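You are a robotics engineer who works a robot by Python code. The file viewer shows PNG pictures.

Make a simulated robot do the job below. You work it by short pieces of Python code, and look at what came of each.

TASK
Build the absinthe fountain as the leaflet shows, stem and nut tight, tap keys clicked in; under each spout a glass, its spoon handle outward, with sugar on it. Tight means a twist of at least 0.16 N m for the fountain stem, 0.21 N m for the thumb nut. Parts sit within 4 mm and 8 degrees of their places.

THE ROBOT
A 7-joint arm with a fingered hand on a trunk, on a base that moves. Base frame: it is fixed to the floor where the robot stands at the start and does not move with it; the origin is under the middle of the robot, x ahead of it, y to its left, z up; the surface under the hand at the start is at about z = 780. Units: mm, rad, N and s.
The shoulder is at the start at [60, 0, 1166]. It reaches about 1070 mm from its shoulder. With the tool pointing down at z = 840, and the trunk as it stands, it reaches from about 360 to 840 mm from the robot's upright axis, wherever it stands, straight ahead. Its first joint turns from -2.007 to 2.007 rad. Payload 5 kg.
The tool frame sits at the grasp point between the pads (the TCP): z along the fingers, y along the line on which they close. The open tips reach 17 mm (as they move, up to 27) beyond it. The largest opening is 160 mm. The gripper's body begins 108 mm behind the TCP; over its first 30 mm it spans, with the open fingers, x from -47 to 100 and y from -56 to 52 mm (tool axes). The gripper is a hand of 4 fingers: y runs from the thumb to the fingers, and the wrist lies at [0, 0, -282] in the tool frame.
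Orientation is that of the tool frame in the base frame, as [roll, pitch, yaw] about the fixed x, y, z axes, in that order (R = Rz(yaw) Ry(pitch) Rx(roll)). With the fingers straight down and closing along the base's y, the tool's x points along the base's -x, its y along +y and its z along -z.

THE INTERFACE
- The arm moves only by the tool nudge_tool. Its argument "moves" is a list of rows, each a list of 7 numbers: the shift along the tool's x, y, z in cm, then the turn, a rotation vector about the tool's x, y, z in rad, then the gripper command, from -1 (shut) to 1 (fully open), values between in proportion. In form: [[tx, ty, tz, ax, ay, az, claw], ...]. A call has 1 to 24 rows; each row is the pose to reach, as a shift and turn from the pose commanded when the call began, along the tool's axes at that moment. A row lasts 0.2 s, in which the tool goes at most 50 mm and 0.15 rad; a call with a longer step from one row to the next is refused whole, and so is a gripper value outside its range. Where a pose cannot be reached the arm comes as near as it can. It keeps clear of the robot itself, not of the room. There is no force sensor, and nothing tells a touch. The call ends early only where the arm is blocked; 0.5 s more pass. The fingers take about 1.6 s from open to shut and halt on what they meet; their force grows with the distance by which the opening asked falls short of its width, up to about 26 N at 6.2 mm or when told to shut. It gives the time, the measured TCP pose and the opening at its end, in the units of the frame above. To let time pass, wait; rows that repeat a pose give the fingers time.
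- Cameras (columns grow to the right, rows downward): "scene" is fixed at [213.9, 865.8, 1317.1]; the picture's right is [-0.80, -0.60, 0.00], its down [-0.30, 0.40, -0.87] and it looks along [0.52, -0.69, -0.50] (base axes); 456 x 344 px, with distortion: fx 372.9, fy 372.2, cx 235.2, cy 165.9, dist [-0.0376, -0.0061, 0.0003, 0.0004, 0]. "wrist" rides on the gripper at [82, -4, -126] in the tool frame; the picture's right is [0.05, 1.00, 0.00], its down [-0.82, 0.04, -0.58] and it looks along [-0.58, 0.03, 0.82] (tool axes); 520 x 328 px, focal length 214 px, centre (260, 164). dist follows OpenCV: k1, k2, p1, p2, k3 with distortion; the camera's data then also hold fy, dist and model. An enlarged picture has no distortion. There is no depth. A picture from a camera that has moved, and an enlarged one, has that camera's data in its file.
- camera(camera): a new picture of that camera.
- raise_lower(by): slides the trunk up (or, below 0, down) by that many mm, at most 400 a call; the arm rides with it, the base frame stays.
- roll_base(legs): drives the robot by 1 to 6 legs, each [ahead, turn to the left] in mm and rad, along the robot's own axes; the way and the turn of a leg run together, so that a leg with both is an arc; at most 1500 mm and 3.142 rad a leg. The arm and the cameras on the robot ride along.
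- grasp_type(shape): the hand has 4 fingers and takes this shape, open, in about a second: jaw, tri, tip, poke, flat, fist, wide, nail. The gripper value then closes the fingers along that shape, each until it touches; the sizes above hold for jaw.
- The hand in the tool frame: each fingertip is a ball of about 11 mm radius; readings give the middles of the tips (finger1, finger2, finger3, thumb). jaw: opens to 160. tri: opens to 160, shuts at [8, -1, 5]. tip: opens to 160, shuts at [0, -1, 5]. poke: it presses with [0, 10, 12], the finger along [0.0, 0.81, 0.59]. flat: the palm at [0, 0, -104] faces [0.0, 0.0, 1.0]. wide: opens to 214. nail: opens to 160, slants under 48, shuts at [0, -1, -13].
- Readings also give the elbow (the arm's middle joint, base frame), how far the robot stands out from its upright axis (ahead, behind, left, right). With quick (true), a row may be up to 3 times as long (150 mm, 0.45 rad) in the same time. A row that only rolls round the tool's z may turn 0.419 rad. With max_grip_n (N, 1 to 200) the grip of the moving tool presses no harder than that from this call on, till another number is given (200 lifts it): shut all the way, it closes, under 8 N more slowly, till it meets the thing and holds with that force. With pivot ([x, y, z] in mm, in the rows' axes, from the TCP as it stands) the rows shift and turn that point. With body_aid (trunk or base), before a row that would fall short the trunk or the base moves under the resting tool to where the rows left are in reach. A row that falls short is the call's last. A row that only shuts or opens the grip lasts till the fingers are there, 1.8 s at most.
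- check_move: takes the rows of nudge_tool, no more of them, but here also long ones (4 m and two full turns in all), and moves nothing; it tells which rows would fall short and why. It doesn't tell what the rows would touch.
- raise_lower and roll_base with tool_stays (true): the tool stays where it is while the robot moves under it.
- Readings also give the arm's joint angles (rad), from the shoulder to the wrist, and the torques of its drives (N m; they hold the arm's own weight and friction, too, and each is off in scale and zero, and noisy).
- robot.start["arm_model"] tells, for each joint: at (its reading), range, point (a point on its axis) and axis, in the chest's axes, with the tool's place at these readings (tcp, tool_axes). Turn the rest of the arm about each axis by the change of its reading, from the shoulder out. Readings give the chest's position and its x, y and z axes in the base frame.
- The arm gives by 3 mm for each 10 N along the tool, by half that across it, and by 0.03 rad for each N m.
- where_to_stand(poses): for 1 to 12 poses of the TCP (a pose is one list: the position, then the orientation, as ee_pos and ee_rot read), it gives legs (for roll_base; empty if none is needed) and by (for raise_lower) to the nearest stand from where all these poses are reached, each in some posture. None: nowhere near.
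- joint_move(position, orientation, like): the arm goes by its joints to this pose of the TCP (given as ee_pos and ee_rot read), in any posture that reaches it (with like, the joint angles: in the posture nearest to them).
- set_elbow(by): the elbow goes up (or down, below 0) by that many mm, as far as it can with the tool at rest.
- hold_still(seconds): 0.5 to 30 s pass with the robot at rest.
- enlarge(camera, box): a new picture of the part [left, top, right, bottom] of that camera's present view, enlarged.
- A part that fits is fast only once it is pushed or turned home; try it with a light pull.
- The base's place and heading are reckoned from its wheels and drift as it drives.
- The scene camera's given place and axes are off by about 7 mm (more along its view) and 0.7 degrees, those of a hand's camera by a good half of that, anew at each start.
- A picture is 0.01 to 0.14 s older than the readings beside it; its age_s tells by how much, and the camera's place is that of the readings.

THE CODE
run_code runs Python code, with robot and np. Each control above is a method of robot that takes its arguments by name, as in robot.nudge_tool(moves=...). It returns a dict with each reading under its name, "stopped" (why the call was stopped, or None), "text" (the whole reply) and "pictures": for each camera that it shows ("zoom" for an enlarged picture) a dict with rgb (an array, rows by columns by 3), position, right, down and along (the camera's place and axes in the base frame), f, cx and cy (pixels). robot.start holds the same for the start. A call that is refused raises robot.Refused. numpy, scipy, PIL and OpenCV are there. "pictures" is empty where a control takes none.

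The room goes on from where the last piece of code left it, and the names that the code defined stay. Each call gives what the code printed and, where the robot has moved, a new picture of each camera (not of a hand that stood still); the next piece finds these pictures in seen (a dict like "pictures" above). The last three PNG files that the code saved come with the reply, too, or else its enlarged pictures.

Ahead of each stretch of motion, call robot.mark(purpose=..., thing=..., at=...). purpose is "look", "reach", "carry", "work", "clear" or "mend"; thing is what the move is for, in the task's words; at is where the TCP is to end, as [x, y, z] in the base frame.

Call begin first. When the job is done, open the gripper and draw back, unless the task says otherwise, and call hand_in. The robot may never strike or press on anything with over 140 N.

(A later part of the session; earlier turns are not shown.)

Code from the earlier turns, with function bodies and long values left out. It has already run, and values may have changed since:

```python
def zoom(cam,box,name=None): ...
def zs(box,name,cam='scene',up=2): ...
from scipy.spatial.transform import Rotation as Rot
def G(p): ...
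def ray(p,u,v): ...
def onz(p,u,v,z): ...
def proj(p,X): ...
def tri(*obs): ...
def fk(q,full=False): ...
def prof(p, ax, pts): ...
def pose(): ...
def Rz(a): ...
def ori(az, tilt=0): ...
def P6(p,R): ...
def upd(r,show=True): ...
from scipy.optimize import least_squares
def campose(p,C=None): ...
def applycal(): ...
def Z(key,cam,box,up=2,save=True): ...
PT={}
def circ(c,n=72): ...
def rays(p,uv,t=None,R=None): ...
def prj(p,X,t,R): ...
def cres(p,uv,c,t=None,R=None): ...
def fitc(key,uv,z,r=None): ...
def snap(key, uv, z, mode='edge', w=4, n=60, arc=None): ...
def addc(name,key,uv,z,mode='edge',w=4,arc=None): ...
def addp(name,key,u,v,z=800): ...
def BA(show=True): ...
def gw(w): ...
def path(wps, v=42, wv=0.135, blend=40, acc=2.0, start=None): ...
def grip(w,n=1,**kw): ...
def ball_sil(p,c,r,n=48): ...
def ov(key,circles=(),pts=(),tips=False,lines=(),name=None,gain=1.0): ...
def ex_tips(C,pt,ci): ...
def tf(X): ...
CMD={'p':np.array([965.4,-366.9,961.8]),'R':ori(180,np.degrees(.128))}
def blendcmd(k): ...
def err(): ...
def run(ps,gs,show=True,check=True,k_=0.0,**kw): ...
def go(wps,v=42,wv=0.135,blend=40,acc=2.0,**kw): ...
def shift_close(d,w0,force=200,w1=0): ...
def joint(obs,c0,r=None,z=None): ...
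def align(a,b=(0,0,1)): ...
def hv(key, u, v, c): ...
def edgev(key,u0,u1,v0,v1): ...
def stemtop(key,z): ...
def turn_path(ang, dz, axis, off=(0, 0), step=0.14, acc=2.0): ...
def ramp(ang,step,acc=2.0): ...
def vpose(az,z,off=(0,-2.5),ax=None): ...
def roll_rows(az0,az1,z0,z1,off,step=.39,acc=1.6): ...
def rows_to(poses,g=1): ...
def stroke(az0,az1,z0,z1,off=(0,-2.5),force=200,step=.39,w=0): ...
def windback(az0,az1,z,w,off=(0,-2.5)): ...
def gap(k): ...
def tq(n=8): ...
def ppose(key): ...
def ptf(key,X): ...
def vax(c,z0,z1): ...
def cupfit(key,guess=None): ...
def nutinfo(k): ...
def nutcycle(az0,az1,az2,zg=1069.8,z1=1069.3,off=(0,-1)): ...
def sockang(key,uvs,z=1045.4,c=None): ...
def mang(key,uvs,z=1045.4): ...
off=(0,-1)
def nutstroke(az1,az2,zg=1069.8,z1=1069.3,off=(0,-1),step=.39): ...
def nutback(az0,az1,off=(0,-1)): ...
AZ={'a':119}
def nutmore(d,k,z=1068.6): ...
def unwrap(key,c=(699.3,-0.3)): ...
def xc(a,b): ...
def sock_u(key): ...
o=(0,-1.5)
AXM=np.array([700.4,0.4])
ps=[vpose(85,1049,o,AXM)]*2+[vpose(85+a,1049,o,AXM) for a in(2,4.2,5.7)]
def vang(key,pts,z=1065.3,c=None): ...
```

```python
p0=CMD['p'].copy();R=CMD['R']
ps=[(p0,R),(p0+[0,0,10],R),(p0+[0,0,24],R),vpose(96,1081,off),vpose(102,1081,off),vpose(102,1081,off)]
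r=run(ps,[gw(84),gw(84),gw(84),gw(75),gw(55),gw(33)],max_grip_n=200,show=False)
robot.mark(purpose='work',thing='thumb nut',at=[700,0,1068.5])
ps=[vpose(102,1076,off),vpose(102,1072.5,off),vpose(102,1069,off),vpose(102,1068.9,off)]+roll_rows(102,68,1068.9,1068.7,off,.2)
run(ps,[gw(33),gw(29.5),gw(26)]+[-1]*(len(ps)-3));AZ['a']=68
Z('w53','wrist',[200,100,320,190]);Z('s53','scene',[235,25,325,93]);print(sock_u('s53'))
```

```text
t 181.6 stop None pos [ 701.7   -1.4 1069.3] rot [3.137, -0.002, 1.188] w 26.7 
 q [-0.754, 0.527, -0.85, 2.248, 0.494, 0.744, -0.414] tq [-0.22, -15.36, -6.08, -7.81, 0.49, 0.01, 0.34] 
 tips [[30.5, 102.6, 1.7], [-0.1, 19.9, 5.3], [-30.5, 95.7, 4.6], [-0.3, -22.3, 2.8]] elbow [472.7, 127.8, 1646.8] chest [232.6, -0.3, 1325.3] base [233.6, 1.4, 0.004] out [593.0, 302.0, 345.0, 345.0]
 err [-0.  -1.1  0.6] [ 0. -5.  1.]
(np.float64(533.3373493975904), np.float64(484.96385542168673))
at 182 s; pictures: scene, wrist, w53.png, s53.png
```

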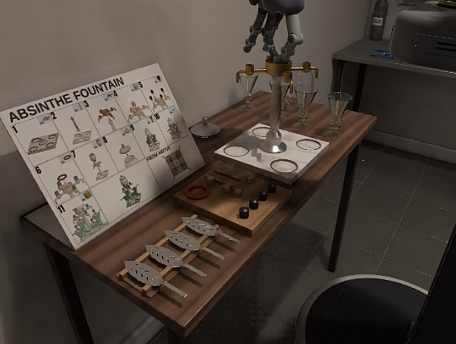

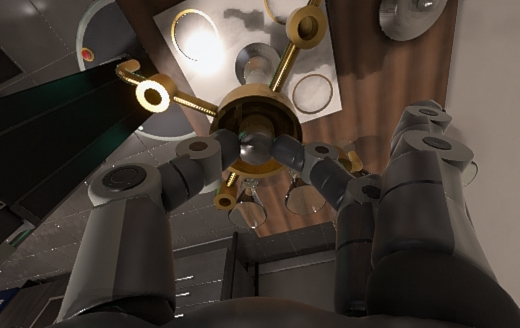

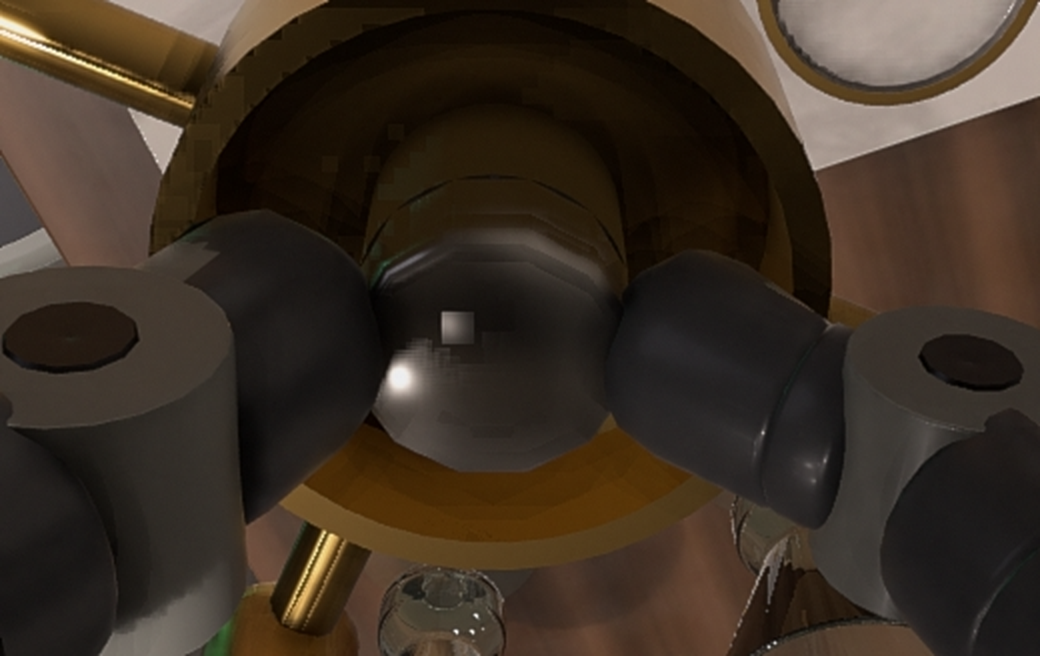

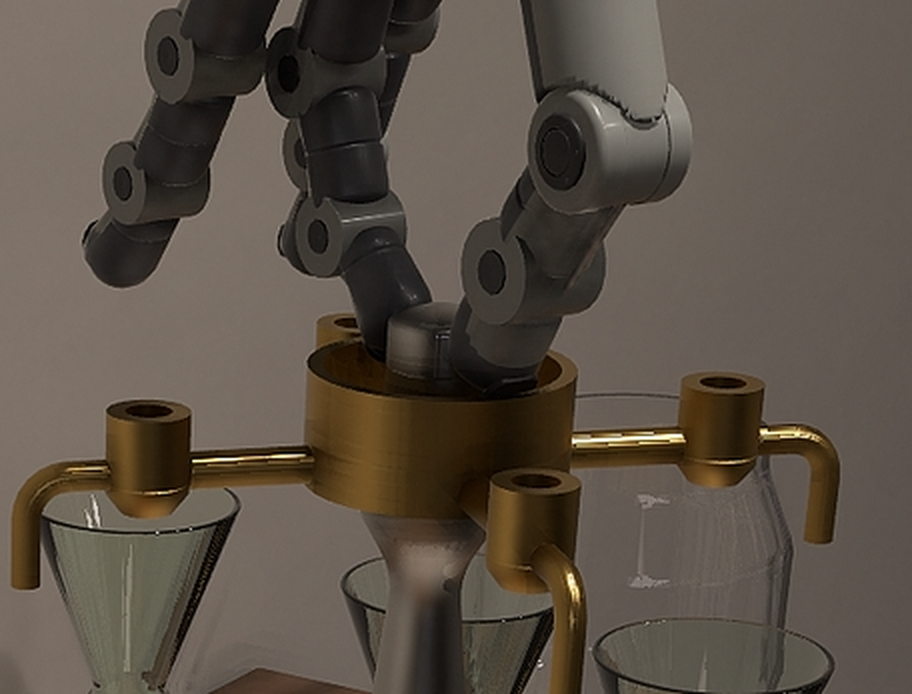

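```python
nutmore(7,'54',1068.7);print(sock_u('s54'))
```

```text
t 182.3 stop None pos [ 701.8   -1.6 1069.3] rot [3.138, -0.002, 1.072] w 26.7 
 q [-0.775, 0.541, -0.876, 2.248, 0.515, 0.757, -0.325] tq [0.59, -14.53, -6.82, -7.88, 0.48, -0.53, 0.39] 
 tips [[30.5, 102.6, 1.7], [-0.1, 19.9, 5.3], [-30.6, 95.0, 4.7], [-0.3, -22.3, 2.8]] elbow [472.7, 133.3, 1645.4] chest [232.4, 0.0, 1325.3] base [233.6, 1.4, 0.004] out [592.0, 302.0, 345.0, 345.0]
 err [ 0.1 -1.2  0.6] [ 0. -4.  7.]
(np.float64(531.1447368421052), np.float64(484.80263157894734))
at 182 s; pictures: scene, wrist, w54.png, s54.png
```

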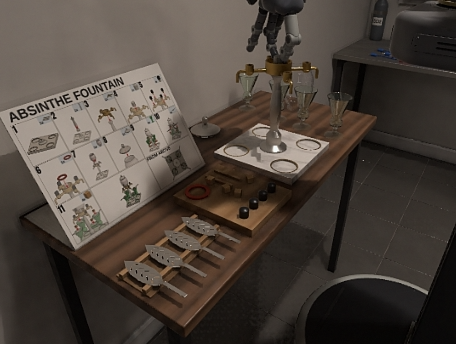

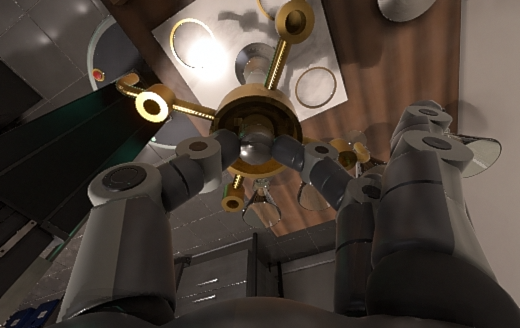

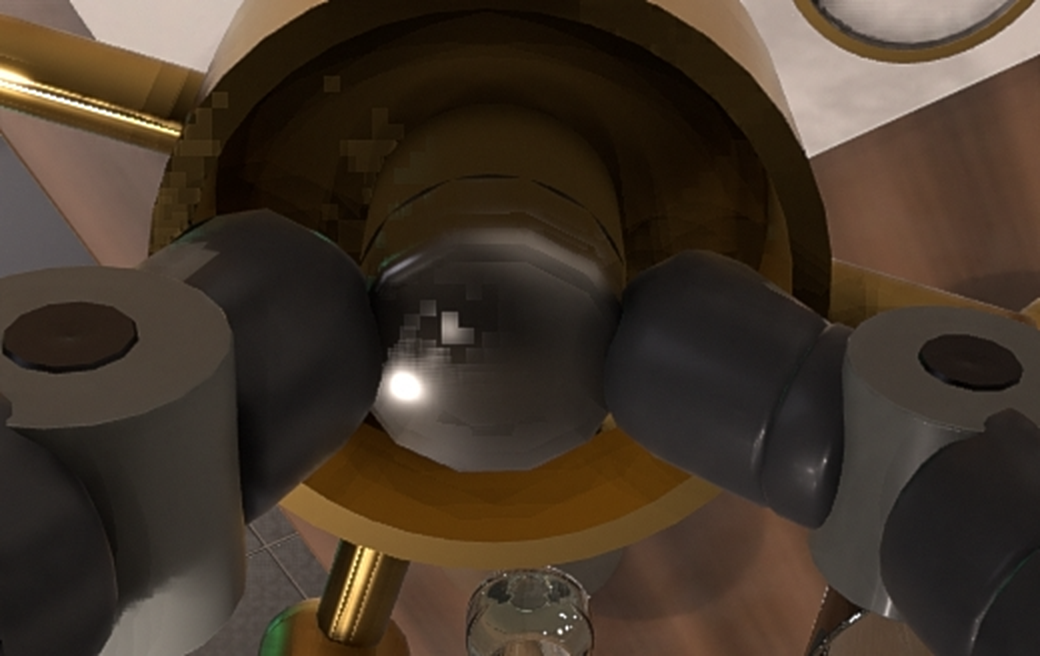

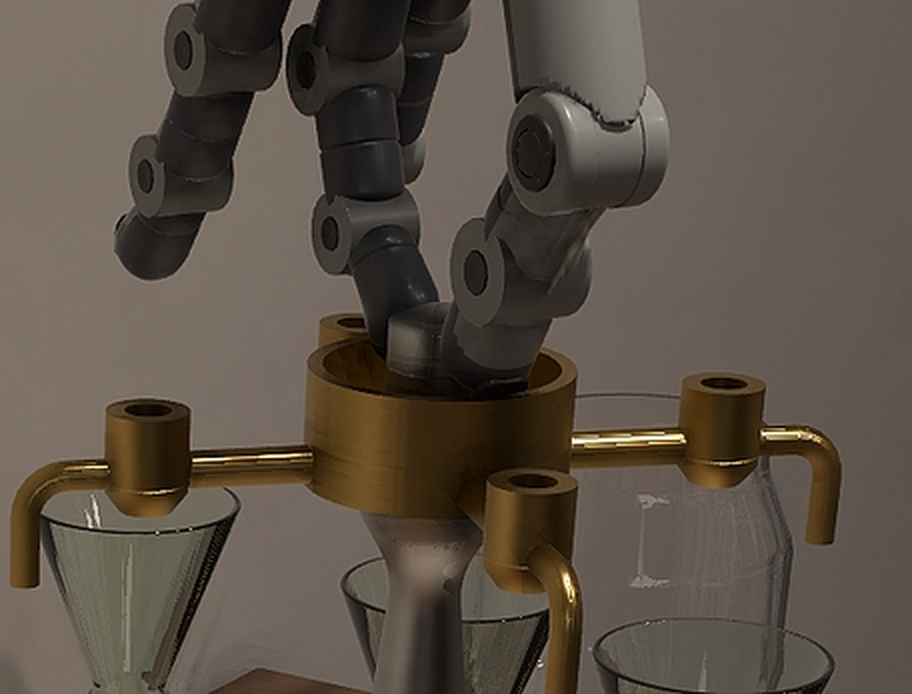

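```python
nutmore(4,'55',1068.7);print(sock_u('s55'))
```

```text
t 183.0 stop None pos [ 701.7   -1.7 1069.3] rot [3.14, -0.002, 1.005] w 26.7 
 q [-0.785, 0.548, -0.89, 2.248, 0.529, 0.764, -0.274] tq [0.09, -14.52, -6.92, -8.4, 0.37, -0.43, 0.55] 
 tips [[30.5, 102.6, 1.7], [-0.1, 19.9, 5.3], [-30.6, 95.0, 4.7], [-0.3, -22.3, 2.8]] elbow [472.1, 133.9, 1641.6] chest [232.4, -0.1, 1325.3] base [233.6, 1.4, 0.004] out [590.0, 302.0, 345.0, 345.0]
 err [ 0.1 -1.3  0.6] [ 1. -2. 10.]
(np.float64(526.1511627906976), np.float64(485.04651162790697))
at 183 s; pictures: scene, wrist, w55.png, s55.png
```

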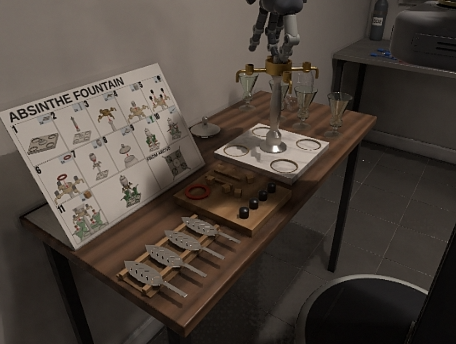

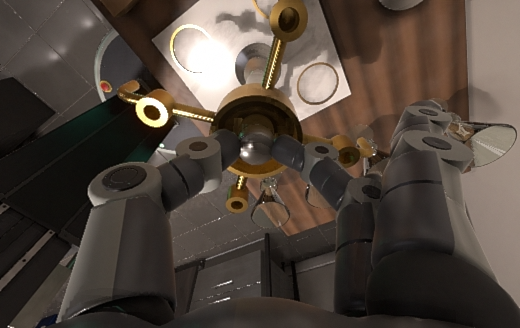

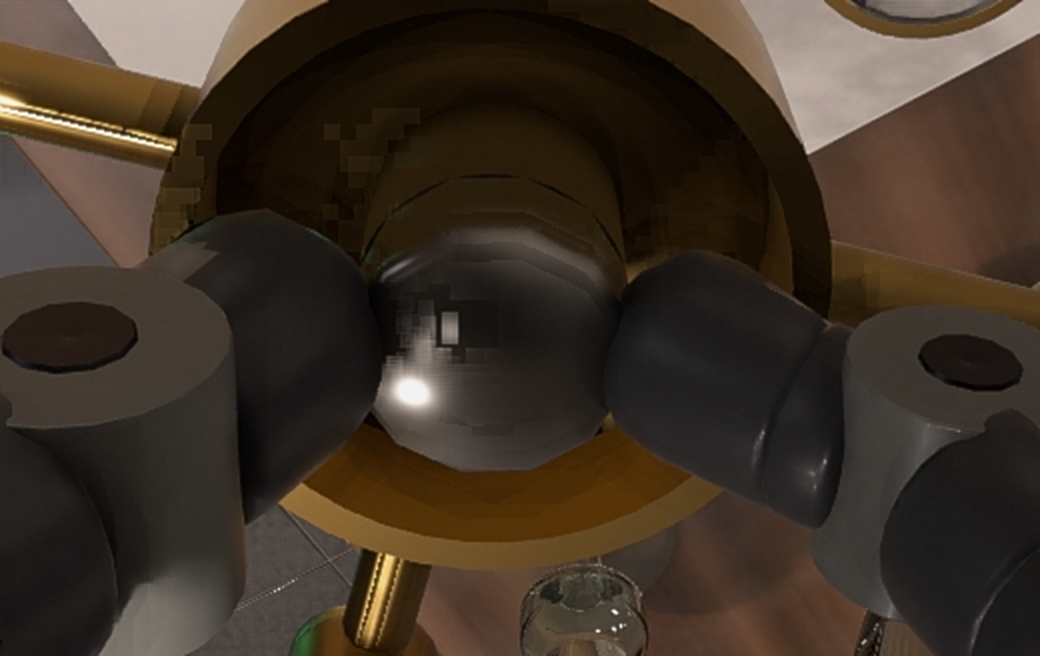

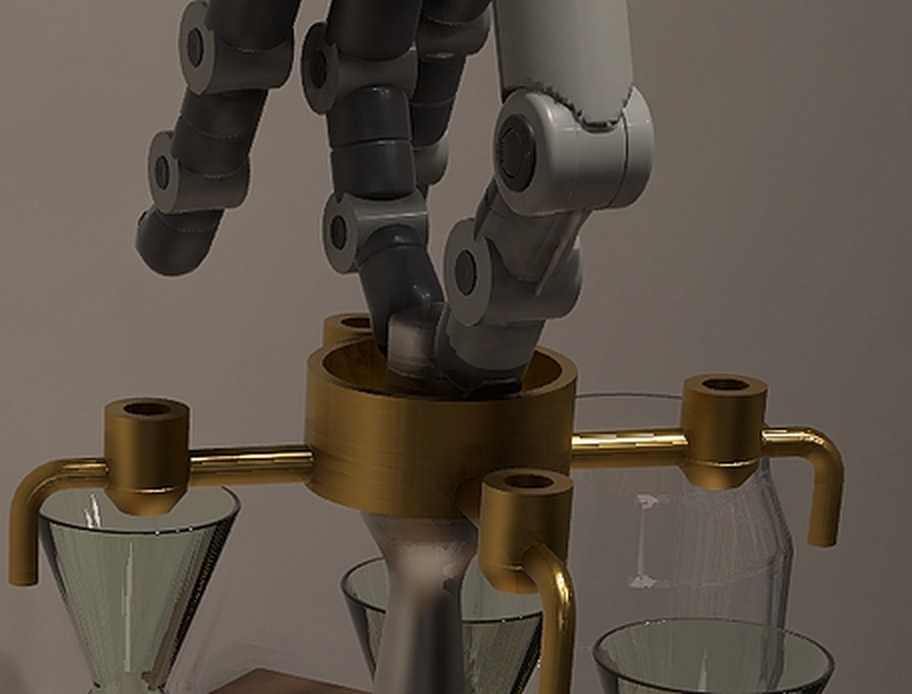

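```python
KEYS=[np.array(k) for k in[(583.3,201.8),(582.3,241.6),(581.3,281.4),(580.2,321.2)]]
robot.mark(purpose='clear',thing='thumb nut',at=[700,0,1100])
p0=CMD['p'].copy();R=CMD['R']
run([(p0+[0,0,1.5],R),(p0+[0,0,7],R),(p0+[0,0,16],R)],[gw(22),gw(33),gw(38)],show=False)
pn,Rn=vpose(255,868,(0,-1.2),ax=KEYS[0])
robot.mark(purpose='reach',thing='tap key',at=pn.tolist())
go([(p0+[0,0,45],ori(62),38),([620,150,1105],ori(160),38),([pn[0],pn[1]+6,1000],ori(225),36),(pn,Rn,36)],blend=45,wv=.145)
Z('w56','wrist',[190,50,330,160]);Z('s56','scene',[235,25,325,93]);Z('w56a','wrist',[60,0,460,252])
```

```text
t 190.2 stop None pos [581.9 201.3 868.1] rot [-3.139, -0.003, -1.837] w 35.7 
 q [-0.625, 0.874, -0.01, 2.292, -0.079, -0.03, -2.166] tq [0.06, -20.86, -0.99, -0.65, 0.15, 0.11, 0.24] 
 tips [[30.5, 124.1, -14.6], [0.4, 28.5, 6.7], [-30.5, 121.1, -13.1], [-0.3, -29.7, 4.1]] elbow [554.7, 189.1, 1544.7] chest [232.6, -0.1, 1325.3] base [233.6, 1.4, 0.004] out [433.0, 302.0, 345.0, 345.0]
 err [-0.2 -0.8  0.1] [-4. -2. -4.]
at 190 s; pictures: scene, wrist, w56.png, s56.png, w56a.png
```

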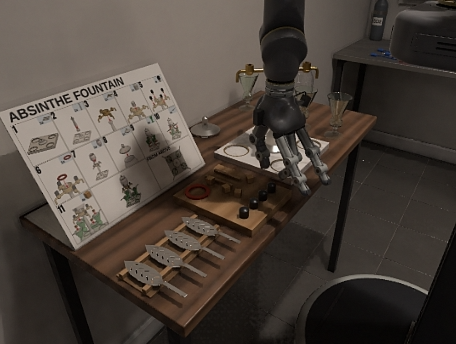

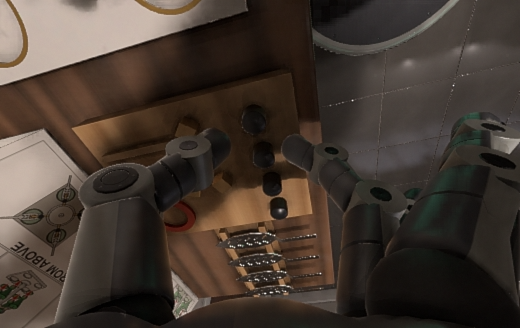

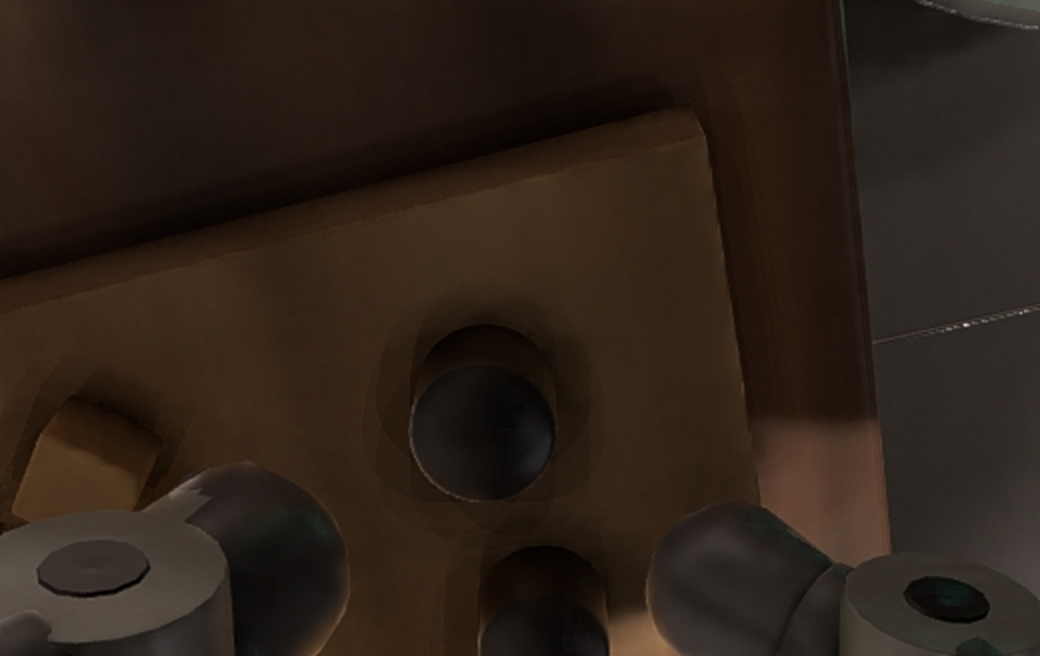

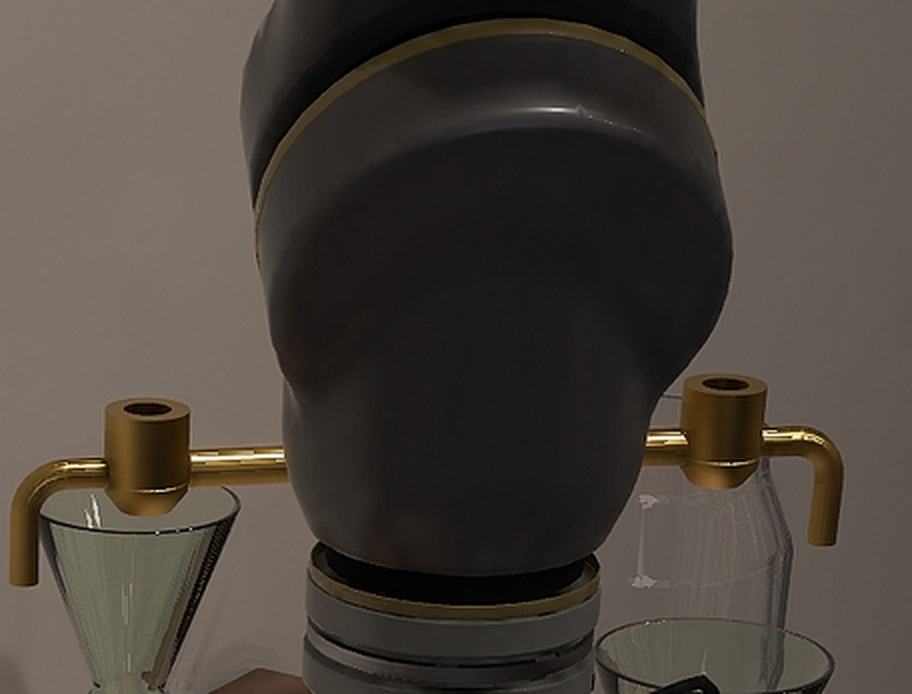

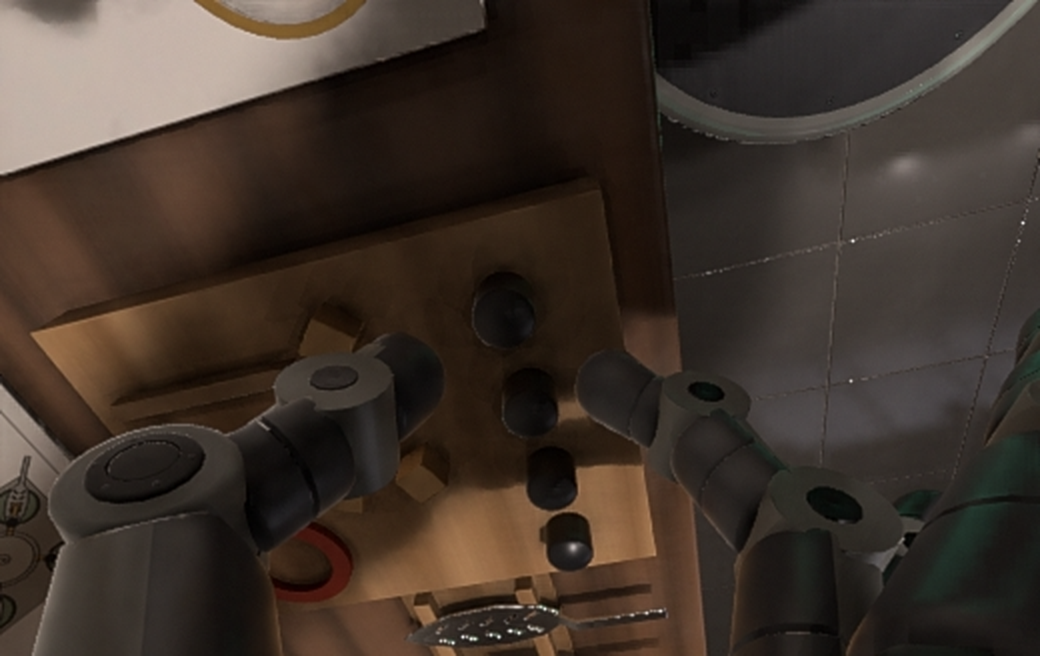

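```python
c1=fitc('w56',snap('w56',[(412,430),(430,385),(483,364),(535,385),(555,432),(533,482),(483,501),(430,480)],819.5,'edge',3)[0],819.5);print(c1,ptf('w56',c1))
c2=fitc('w56',[(420,372),(440,340),(485,324),(530,341),(550,375)],801.3);print(c2)
print(onz('w56',705,140,801.3),PT['tFR'])
def cmdpos(key,X):
    # where X lies by my commanded frame: its place in the tool frame (noise-free) put on the commanded pose
    return CMD['p']+CMD['R']@ptf(key,X)
print(cmdpos('w56',c1),cmdpos('w56',c2))
```

```text
[584.173 200.452 819.5    10.729] [-0.869 -3.365 49.083]
[584.403 200.821 801.3    10.63 ]
[545.337 170.787 801.3  ] [546.105 171.425 801.333]
[585.616 202.079 818.917] [585.759 202.547 800.719]
at 190 s; pictures: none, as the robot has not moved
```

```python
K=cmdpos('w56',c1)[:2];pg,Rg=vpose(255,820.0,(0,-1.0),ax=K)
robot.mark(purpose='reach',thing='tap key',at=pg.tolist())
go([(pg+[0,0,25],Rg,34),(pg,Rg,34)],v=18)
Z('w57','wrist',[205,105,315,185]);Z('s57','scene',[240,160,300,205])
```

```text
t 191.5 stop None pos [585.8 202.1 821. ] rot [-3.139, -0.002, -1.839] w 35.7 
 q [-0.628, 1.012, -0.017, 2.211, -0.075, -0.098, -2.133] tq [0.1, -20.62, -0.9, -0.21, 0.04, 0.03, 0.06] 
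 tips [[30.5, 124.1, -14.6], [0.4, 28.5, 6.7], [-29.5, 121.3, -12.7], [-0.3, -29.7, 4.1]] elbow [577.0, 201.8, 1497.2] chest [232.5, -0.3, 1325.3] base [233.6, 1.4, 0.004] out [437.0, 302.0, 345.0, 345.0]
 err [ 1.1 -0.2  1. ] [-3. -2. -6.]
at 192 s; pictures: scene, wrist, w57.png, s57.png
```

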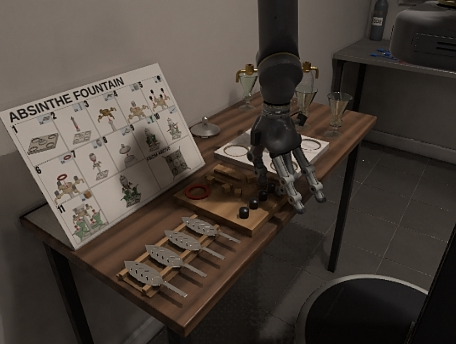

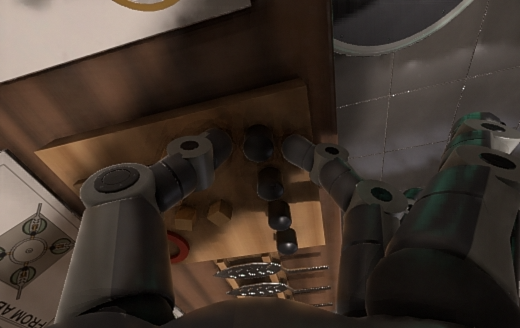

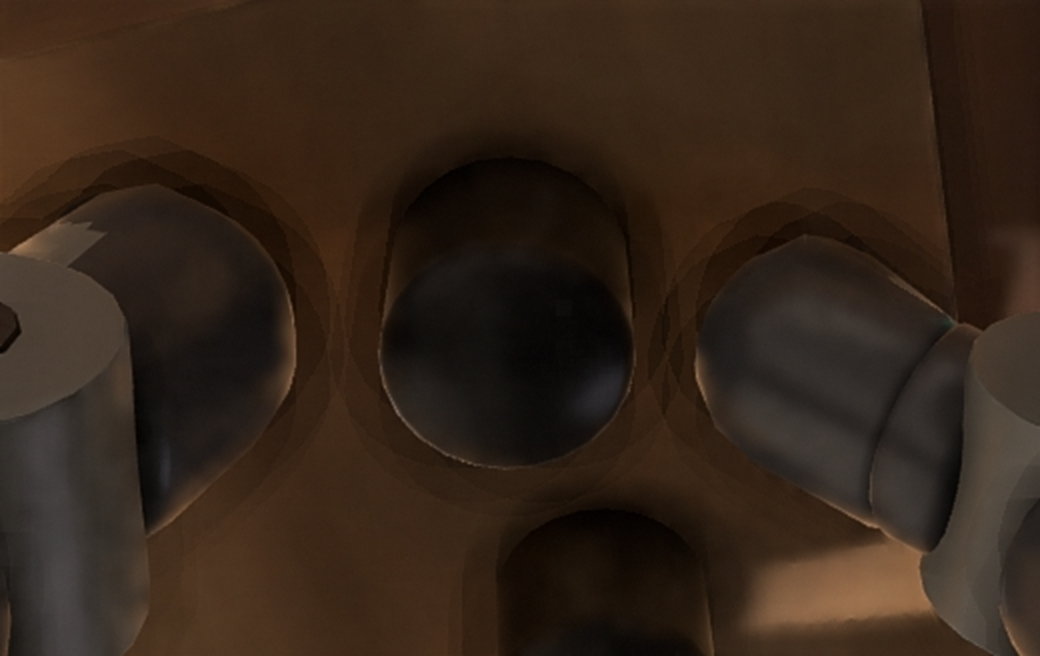

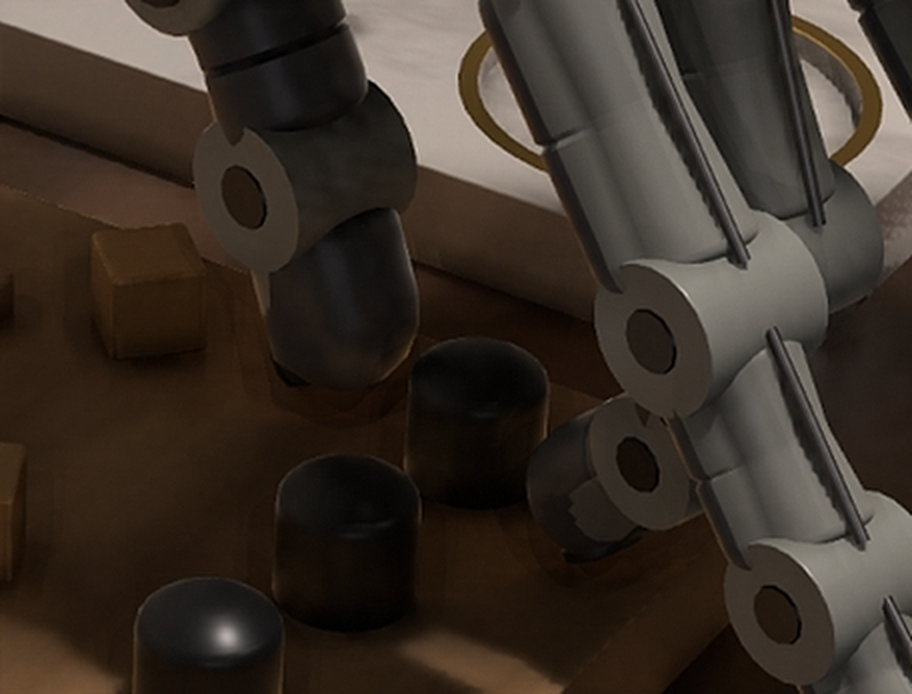

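```python
c=fitc('w57',[(381,350),(395,410),(440,452),(505,467),(575,450),(618,410),(634,355)],819.5,r=10.8);print(c,ptf('w57',c))
shift_close(CMD['R']@[0,.8,0],28,force=14)
Z('w58','wrist',[205,105,315,185])
```

```text
[584.739 200.894 818.544  10.8  ] [0.597 0.931 2.354]
t 193.1 stop None pos [586.2 201.5 820. ] rot [-3.139, -0.003, -1.839] w 21.5 
 q [-0.628, 1.014, -0.017, 2.211, -0.073, -0.099, -2.133] tq [-0.55, -22.38, -0.37, -0.31, -0.02, -0.04, 0.13] 
 tips [[30.2, 109.0, -3.4], [0.1, 17.8, 5.0], [-30.5, 107.6, -3.1], [0.3, -21.9, 3.0]] elbow [576.4, 204.7, 1498.2] chest [232.6, -0.2, 1325.3] base [233.6, 1.4, 0.004] out [436.0, 302.0, 345.0, 345.0]
 err [ 2.3 -1.   0. ] [-4. -2. -6.]
at 193 s; pictures: scene, wrist, w58.png
```

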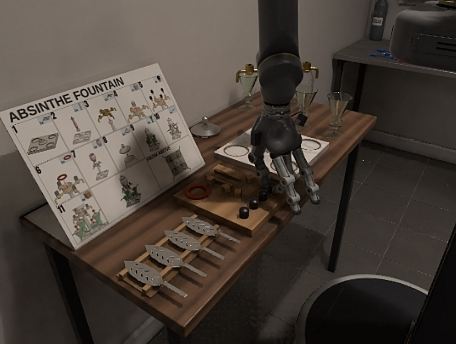

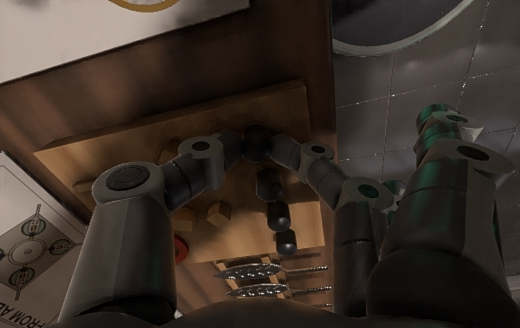

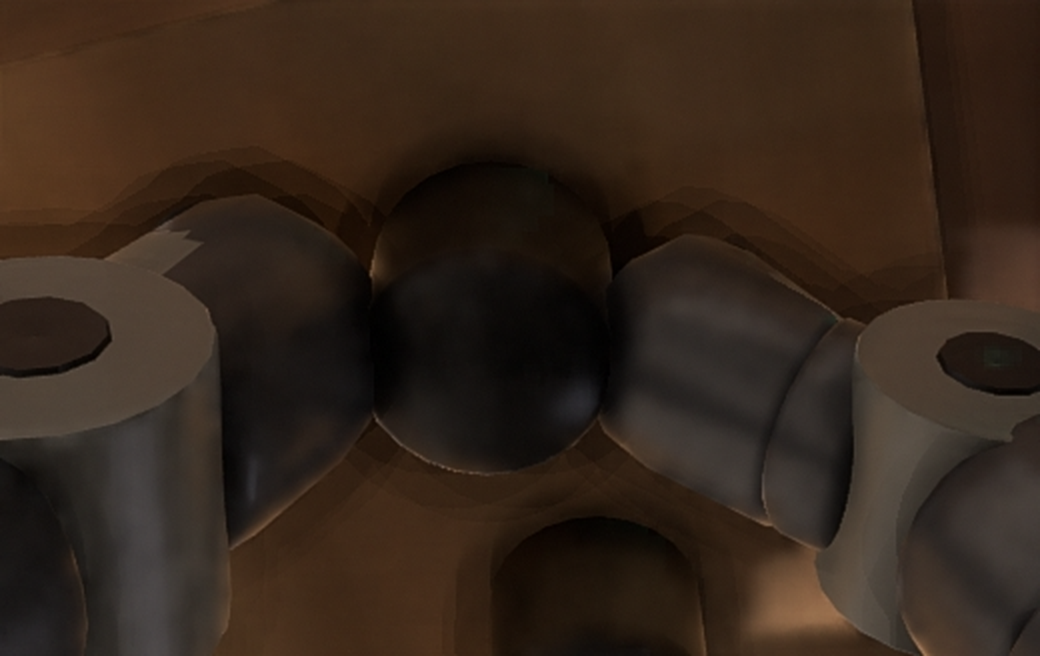

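```python
CMD['p']=CMD['p']+[1,-.6,.3];CMD['R']=Rot.from_rotvec([-.002,-.001,-.003]).as_matrix()@CMD['R']
MAN=np.array([700.1,-0.8]);MA=46.3
SOCK={n:MAN+78.3*np.array([np.cos(np.radians(MA+a)),np.sin(np.radians(MA+a))]) for n,a in dict(BL=0,FL=90,FR=180,BR=270).items()}
def key_carry(n,az):
    pn,Rn=vpose(az,1092,(0,-1.3),ax=SOCK[n]);robot.mark(purpose='carry',thing='tap key',at=pn.tolist())
    p0=CMD['p'].copy();R=CMD['R']
    ps=[(p0+[0,0,z],R) for z in(3,10,20,34)]
    p2,g2=path([(p0+[0,0,90],R),([595,max(190,p0[1]-40),1120],ori(255+(az-255)*.55)),([pn[0],pn[1],1125],Rn),(pn,Rn)],blend=55,start=ps[-1],acc=1.6)
    run(ps+p2,[-1]*(len(ps)+len(p2)))
key_carry('BR',135)
Z('w59','wrist',[205,80,315,175]);Z('s59','scene',[245,25,305,72])
```

```text
t 198.3 stop None pos [ 758.6  -54.9 1094.2] rot [3.141, 0.001, 2.363] w 19.0 
 q [-0.431, 0.511, -0.642, 2.054, 0.244, 0.834, -1.518] tq [-1.12, -18.72, -4.58, -8.2, 0.17, 0.02, 0.23] 
 tips [[30.5, 93.6, 4.3], [-0.3, 18.0, 5.7], [-29.9, 93.9, 4.8], [-0.5, -21.7, 3.4]] elbow [497.2, 67.0, 1650.6] chest [232.9, -0.3, 1325.2] base [233.6, 1.4, 0.004] out [630.0, 302.0, 345.0, 345.0]
 err [ 1.  -0.9  2.2] [-0. -1.  7.]
at 198 s; pictures: scene, wrist, w59.png, s59.png
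```

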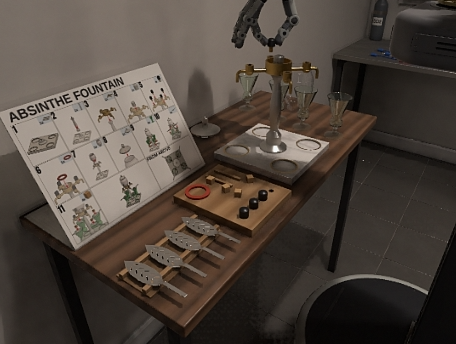

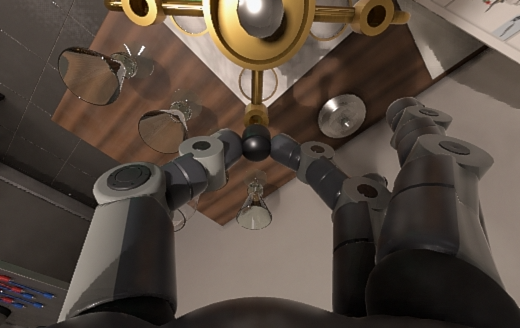

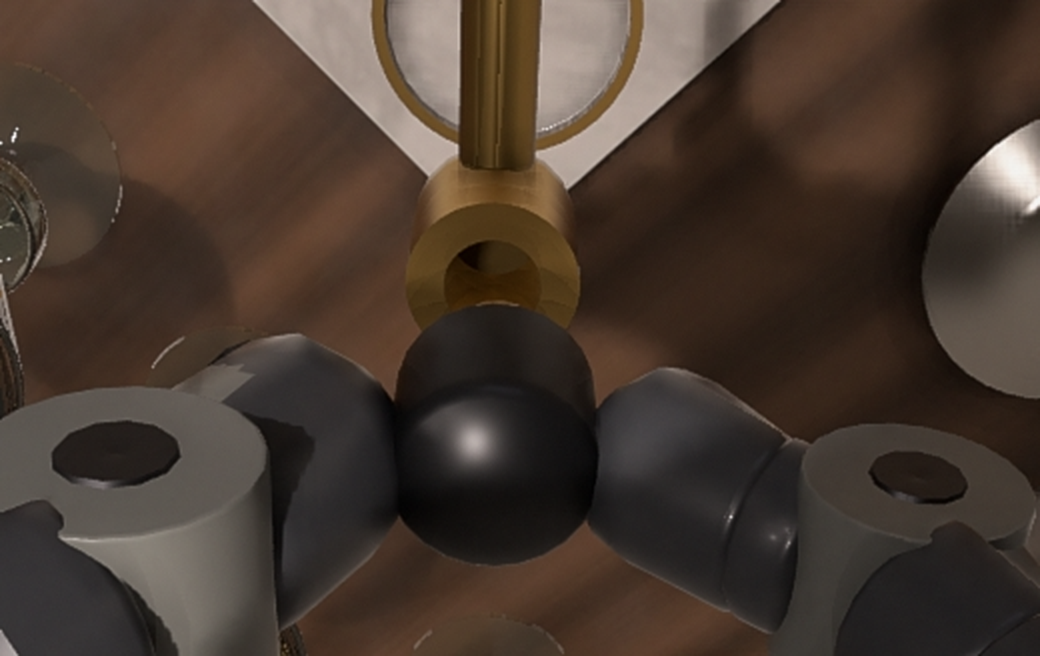

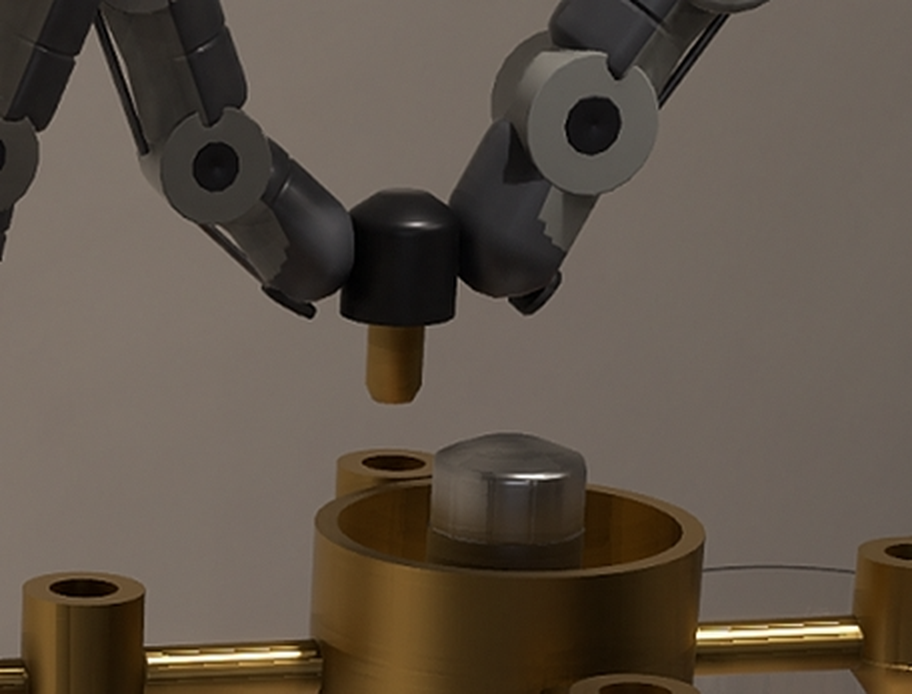

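```python
def tool_circle(key,pts,zt,r):
    # centre (tool frame) of a circle of radius r that lies at tool depth zt
    p,R=ppose(key);z=p[2]-zt;q=G(key);pts=np.array(pts,float)
    X=np.array([onz(key,*uv,z)[:2] for uv in pts]);c0=X.mean(0)+ (np.array(p[:2])-X.mean(0))*.5
    s=least_squares(lambda c:cres(q,pts,[c[0],c[1],z,r]),p[:2]+R[:2,:2]@[0,-1]);return ptf(key,[*s.x,z]),round(float(np.sqrt((s.fun**2).mean())),2)
so=fitc('w59',snap('w59',[(406,280),(430,225),(493,203),(555,225),(580,280),(415,320),(573,320)],1045.4,'edge',3,arc=lambda u,v:v<320)[0],1045.4,r=11.1);print(so,ptf('w59',so))
si=fitc('w59',snap('w59',[(445,283),(458,253),(493,240),(527,253),(541,283)],1045.4,'edge',3,arc=lambda u,v:v<295)[0],1045.4);print(si,ptf('w59',si))
print('cap top',tool_circle('w59',[(400,505),(430,543),(497,564),(560,546),(590,510)],1.5,10.9),'cap bottom',tool_circle('w59',[(403,360),(425,327),(460,310),(497,306),(535,312),(570,335),(590,365)],18.8,10.9))
print('tip',tool_circle('w59',[(472,306),(483,302),(497,301),(510,302),(521,306)],35.3,4.3))
print(prof('s59',SOCK['BR'],[(370,400),(417,400),(366,385),(422,385),(341,316),(455,316),(350,222),(460,222),(403,189),(394,463)]),ppose('w59')[0])
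```

```text
[ 756.783  -55.348 1044.203   11.1  ] [ 0.585 -1.431 48.799]
[ 756.352  -54.939 1045.4      6.158] [ 1.178 -1.442 47.601]
cap top (array([ 1.712, -0.383,  1.498]), 2.37) cap bottom (array([ 1.141, -0.688, 18.798]), 1.05)
tip (array([ 0.779, -0.706, 35.299]), 1.28)
[(4.3, 1057.9), (-4.6, 1058.2), (5.2, 1060.7), (-5.4, 1061.0), (10.6, 1073.5), (-11.0, 1074.1), (9.8, 1090.8), (-10.9, 1091.3), (0.1, 1097.0), (-0.9, 1046.1)] [ 758.149  -54.726 1093.003]
at 198 s; pictures: none, as the robot has not moved
```

```python
def key_press(d,depth,over=4):
    p0=CMD['p']+CMD['R']@[*d,0];R=CMD['R']
    robot.mark(purpose='work',thing='tap key',at=(p0-[0,0,depth]).tolist())
    zs=[4,depth-19,depth-14,depth-9,depth-4.5,depth-1,depth+over*.5,depth+over]
    zs=[z for z in zs if z>0];zs=sorted(zs)
    run([(p0-[0,0,z],R) for z in zs],[-1]*len(zs),max_grip_n=200)
key_press((.3,-.7),28.8)
Z('w60','wrist',[205,80,315,175]);Z('s60','scene',[245,25,305,72])
```

```text
t 200.2 stop None pos [ 757.8  -57.  1062.6] rot [3.138, 0.003, 2.355] w 19.2 
 q [-0.387, 0.565, -0.592, 2.063, 0.319, 0.761, -1.531] tq [0.35, -14.6, -2.12, -3.21, -0.03, 0.27, 0.07] 
 tips [[30.3, 94.7, 3.4], [0.3, 17.1, 4.1], [-30.4, 94.8, 3.5], [0.6, -20.4, 3.0]] elbow [519.2, 66.8, 1636.3] chest [232.3, -1.0, 1326.1] base [233.6, 1.4, 0.004] out [631.0, 302.0, 345.0, 345.0]
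 err [ 0.9 -2.7  3.4] [ 0. -5. -1.]
at 200 s; pictures: scene, wrist, w60.png, s60.png
```

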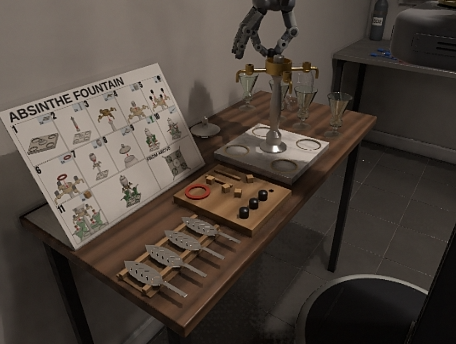

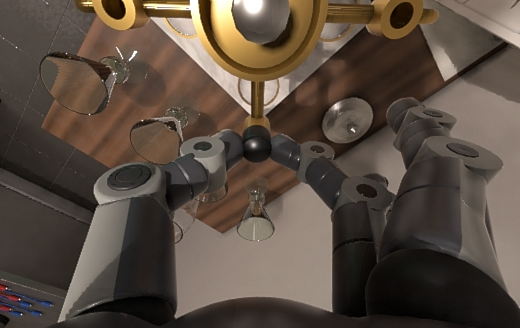

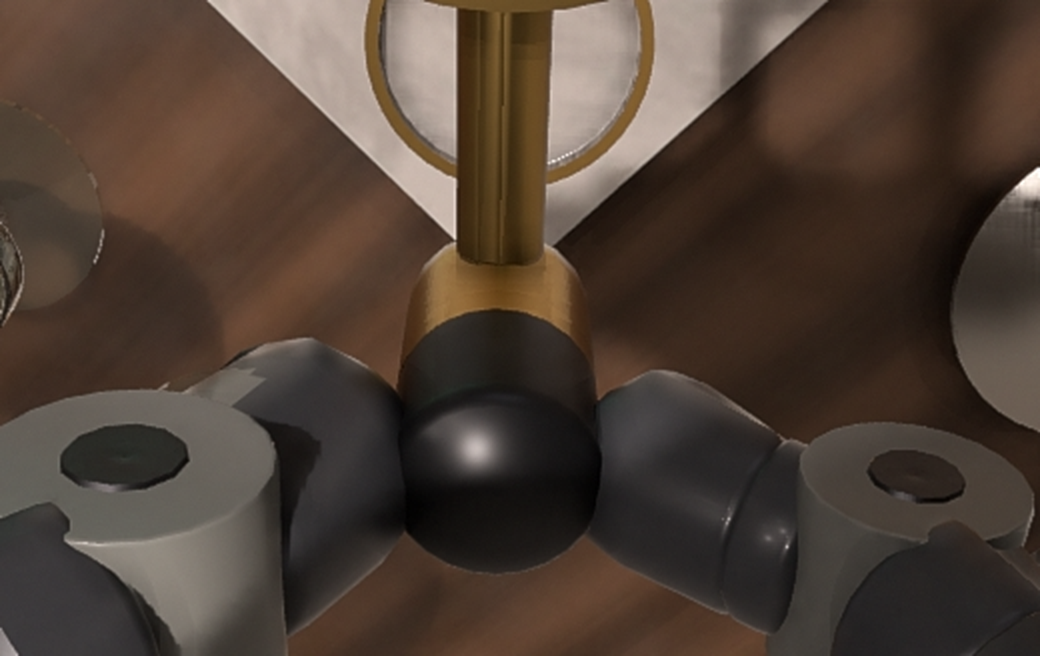

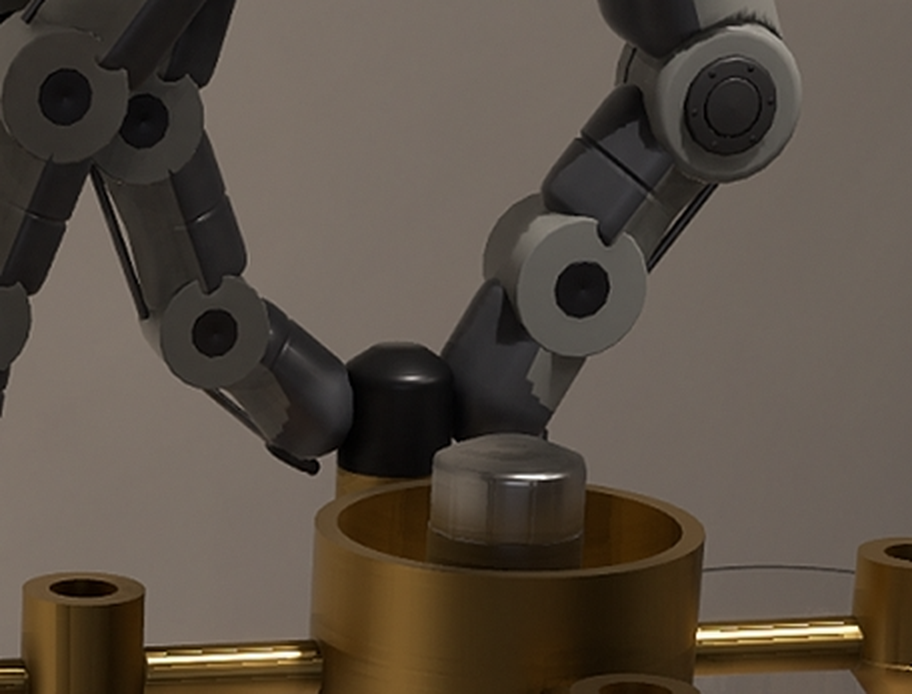

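```python
def key_pull(up=7.5):
    p0=CMD['p'].copy();R=CMD['R']
    run([(p0+[0,0,z],R) for z in(2.5,4.5,6,up)],[-1]*4,max_grip_n=6)
key_pull()
Z('s61','scene',[245,25,305,72]);Z('w61','wrist',[205,80,315,175]);print(edgev('s60',385,405,330,490),edgev('s61',385,405,330,490))
```

```text
t 201.4 stop None pos [ 757.4  -54.5 1066. ] rot [3.14, 0.002, 2.355] w 18.5 
 q [-0.393, 0.559, -0.595, 2.066, 0.309, 0.766, -1.525] tq [-1.87, -19.04, -3.95, -6.65, 0.09, 0.83, 0.21] 
 tips [[30.3, 94.2, 4.5], [0.3, 17.8, 5.8], [-29.7, 93.8, 5.1], [-0.3, -22.3, 3.9]] elbow [517.0, 66.0, 1638.9] chest [233.6, -1.0, 1326.1] base [233.6, 1.4, 0.004] out [629.0, 302.0, 345.0, 345.0]
 err [ 0.5 -0.2 -0.7] [-0. -3. -1.]
[(342, -30), (346, -24), (370, 4), (376, 14), (380, -26), (389, -6), (477, 23), (483, 17), (488, -7)] [(340, -23), (344, -25), (375, 12), (380, -22), (389, -6), (477, 18), (483, 21), (488, -8)]
at 201 s; pictures: scene, wrist, s61.png, w61.png
```

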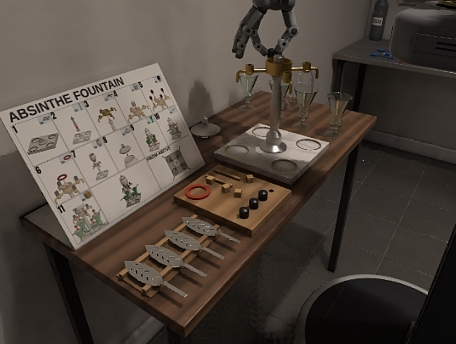

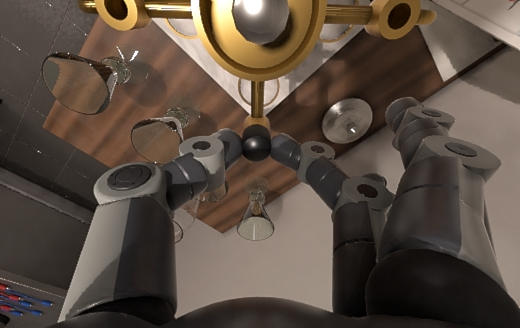

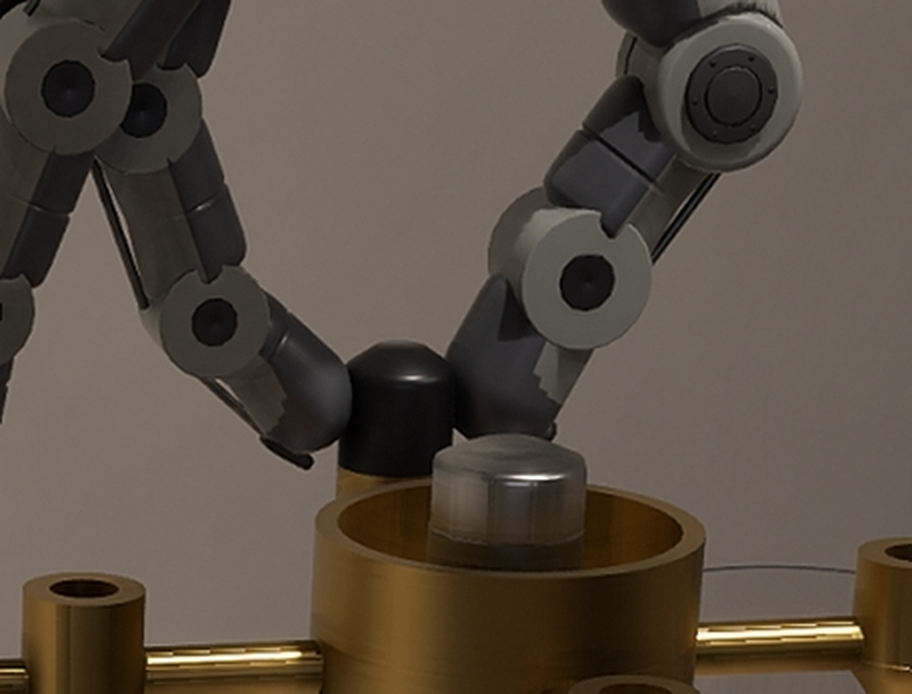

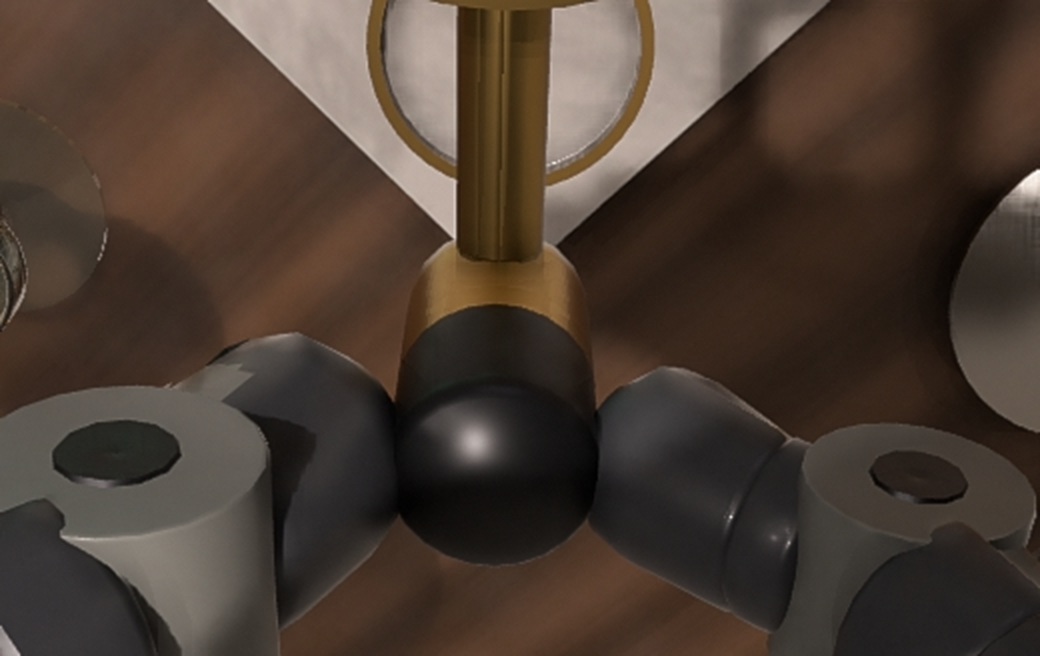

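```python
def key_reach(i,az_from):
    robot.mark(purpose='clear',thing='tap key',at=(CMD['p']+[0,0,50]).tolist())
    p0=CMD['p'].copy();R=CMD['R']
    run([(p0-[0,0,1.5],R),(p0+[0,0,5],R)],[gw(34),gw(34)],show=False,max_grip_n=200)
    pn,Rn=vpose(255,850,(0,-1.0),ax=KEYS[i]);robot.mark(purpose='reach',thing='tap key',at=pn.tolist())
    go([(p0+[0,0,55],R,34),([595,pn[1]-35,1115],ori(az_from+(255-az_from)*.6),34),([pn[0],pn[1],930],Rn,34),(pn,Rn,34)],blend=55,acc=1.8)
KEYS=[k+[1.2,-.9] for k in KEYS]
key_reach(1,135)
Z('w62','wrist',[195,70,325,170]);Z('s62','scene',[245,25,305,72])
```

```text
t 206.7 stop None pos [583.4 242.6 848.9] rot [-3.136, -0.001, -1.834] w 33.8 
 q [-0.709, 0.935, -0.007, 2.199, -0.014, 0.007, -2.166] tq [0.27, -22.29, -0.26, -1.44, 0.09, -0.07, 0.15] 
 tips [[30.4, 124.2, -14.7], [-0.2, 27.8, 6.3], [-29.6, 124.1, -14.4], [0.2, -29.0, 3.8]] elbow [548.0, 216.0, 1522.4] chest [233.2, -0.7, 1325.9] base [233.6, 1.4, 0.004] out [433.0, 302.0, 345.0, 345.0]
 err [ 0.9  1.6 -1.1] [-2. -5. -1.]
at 207 s; pictures: scene, wrist, w62.png, s62.png
```

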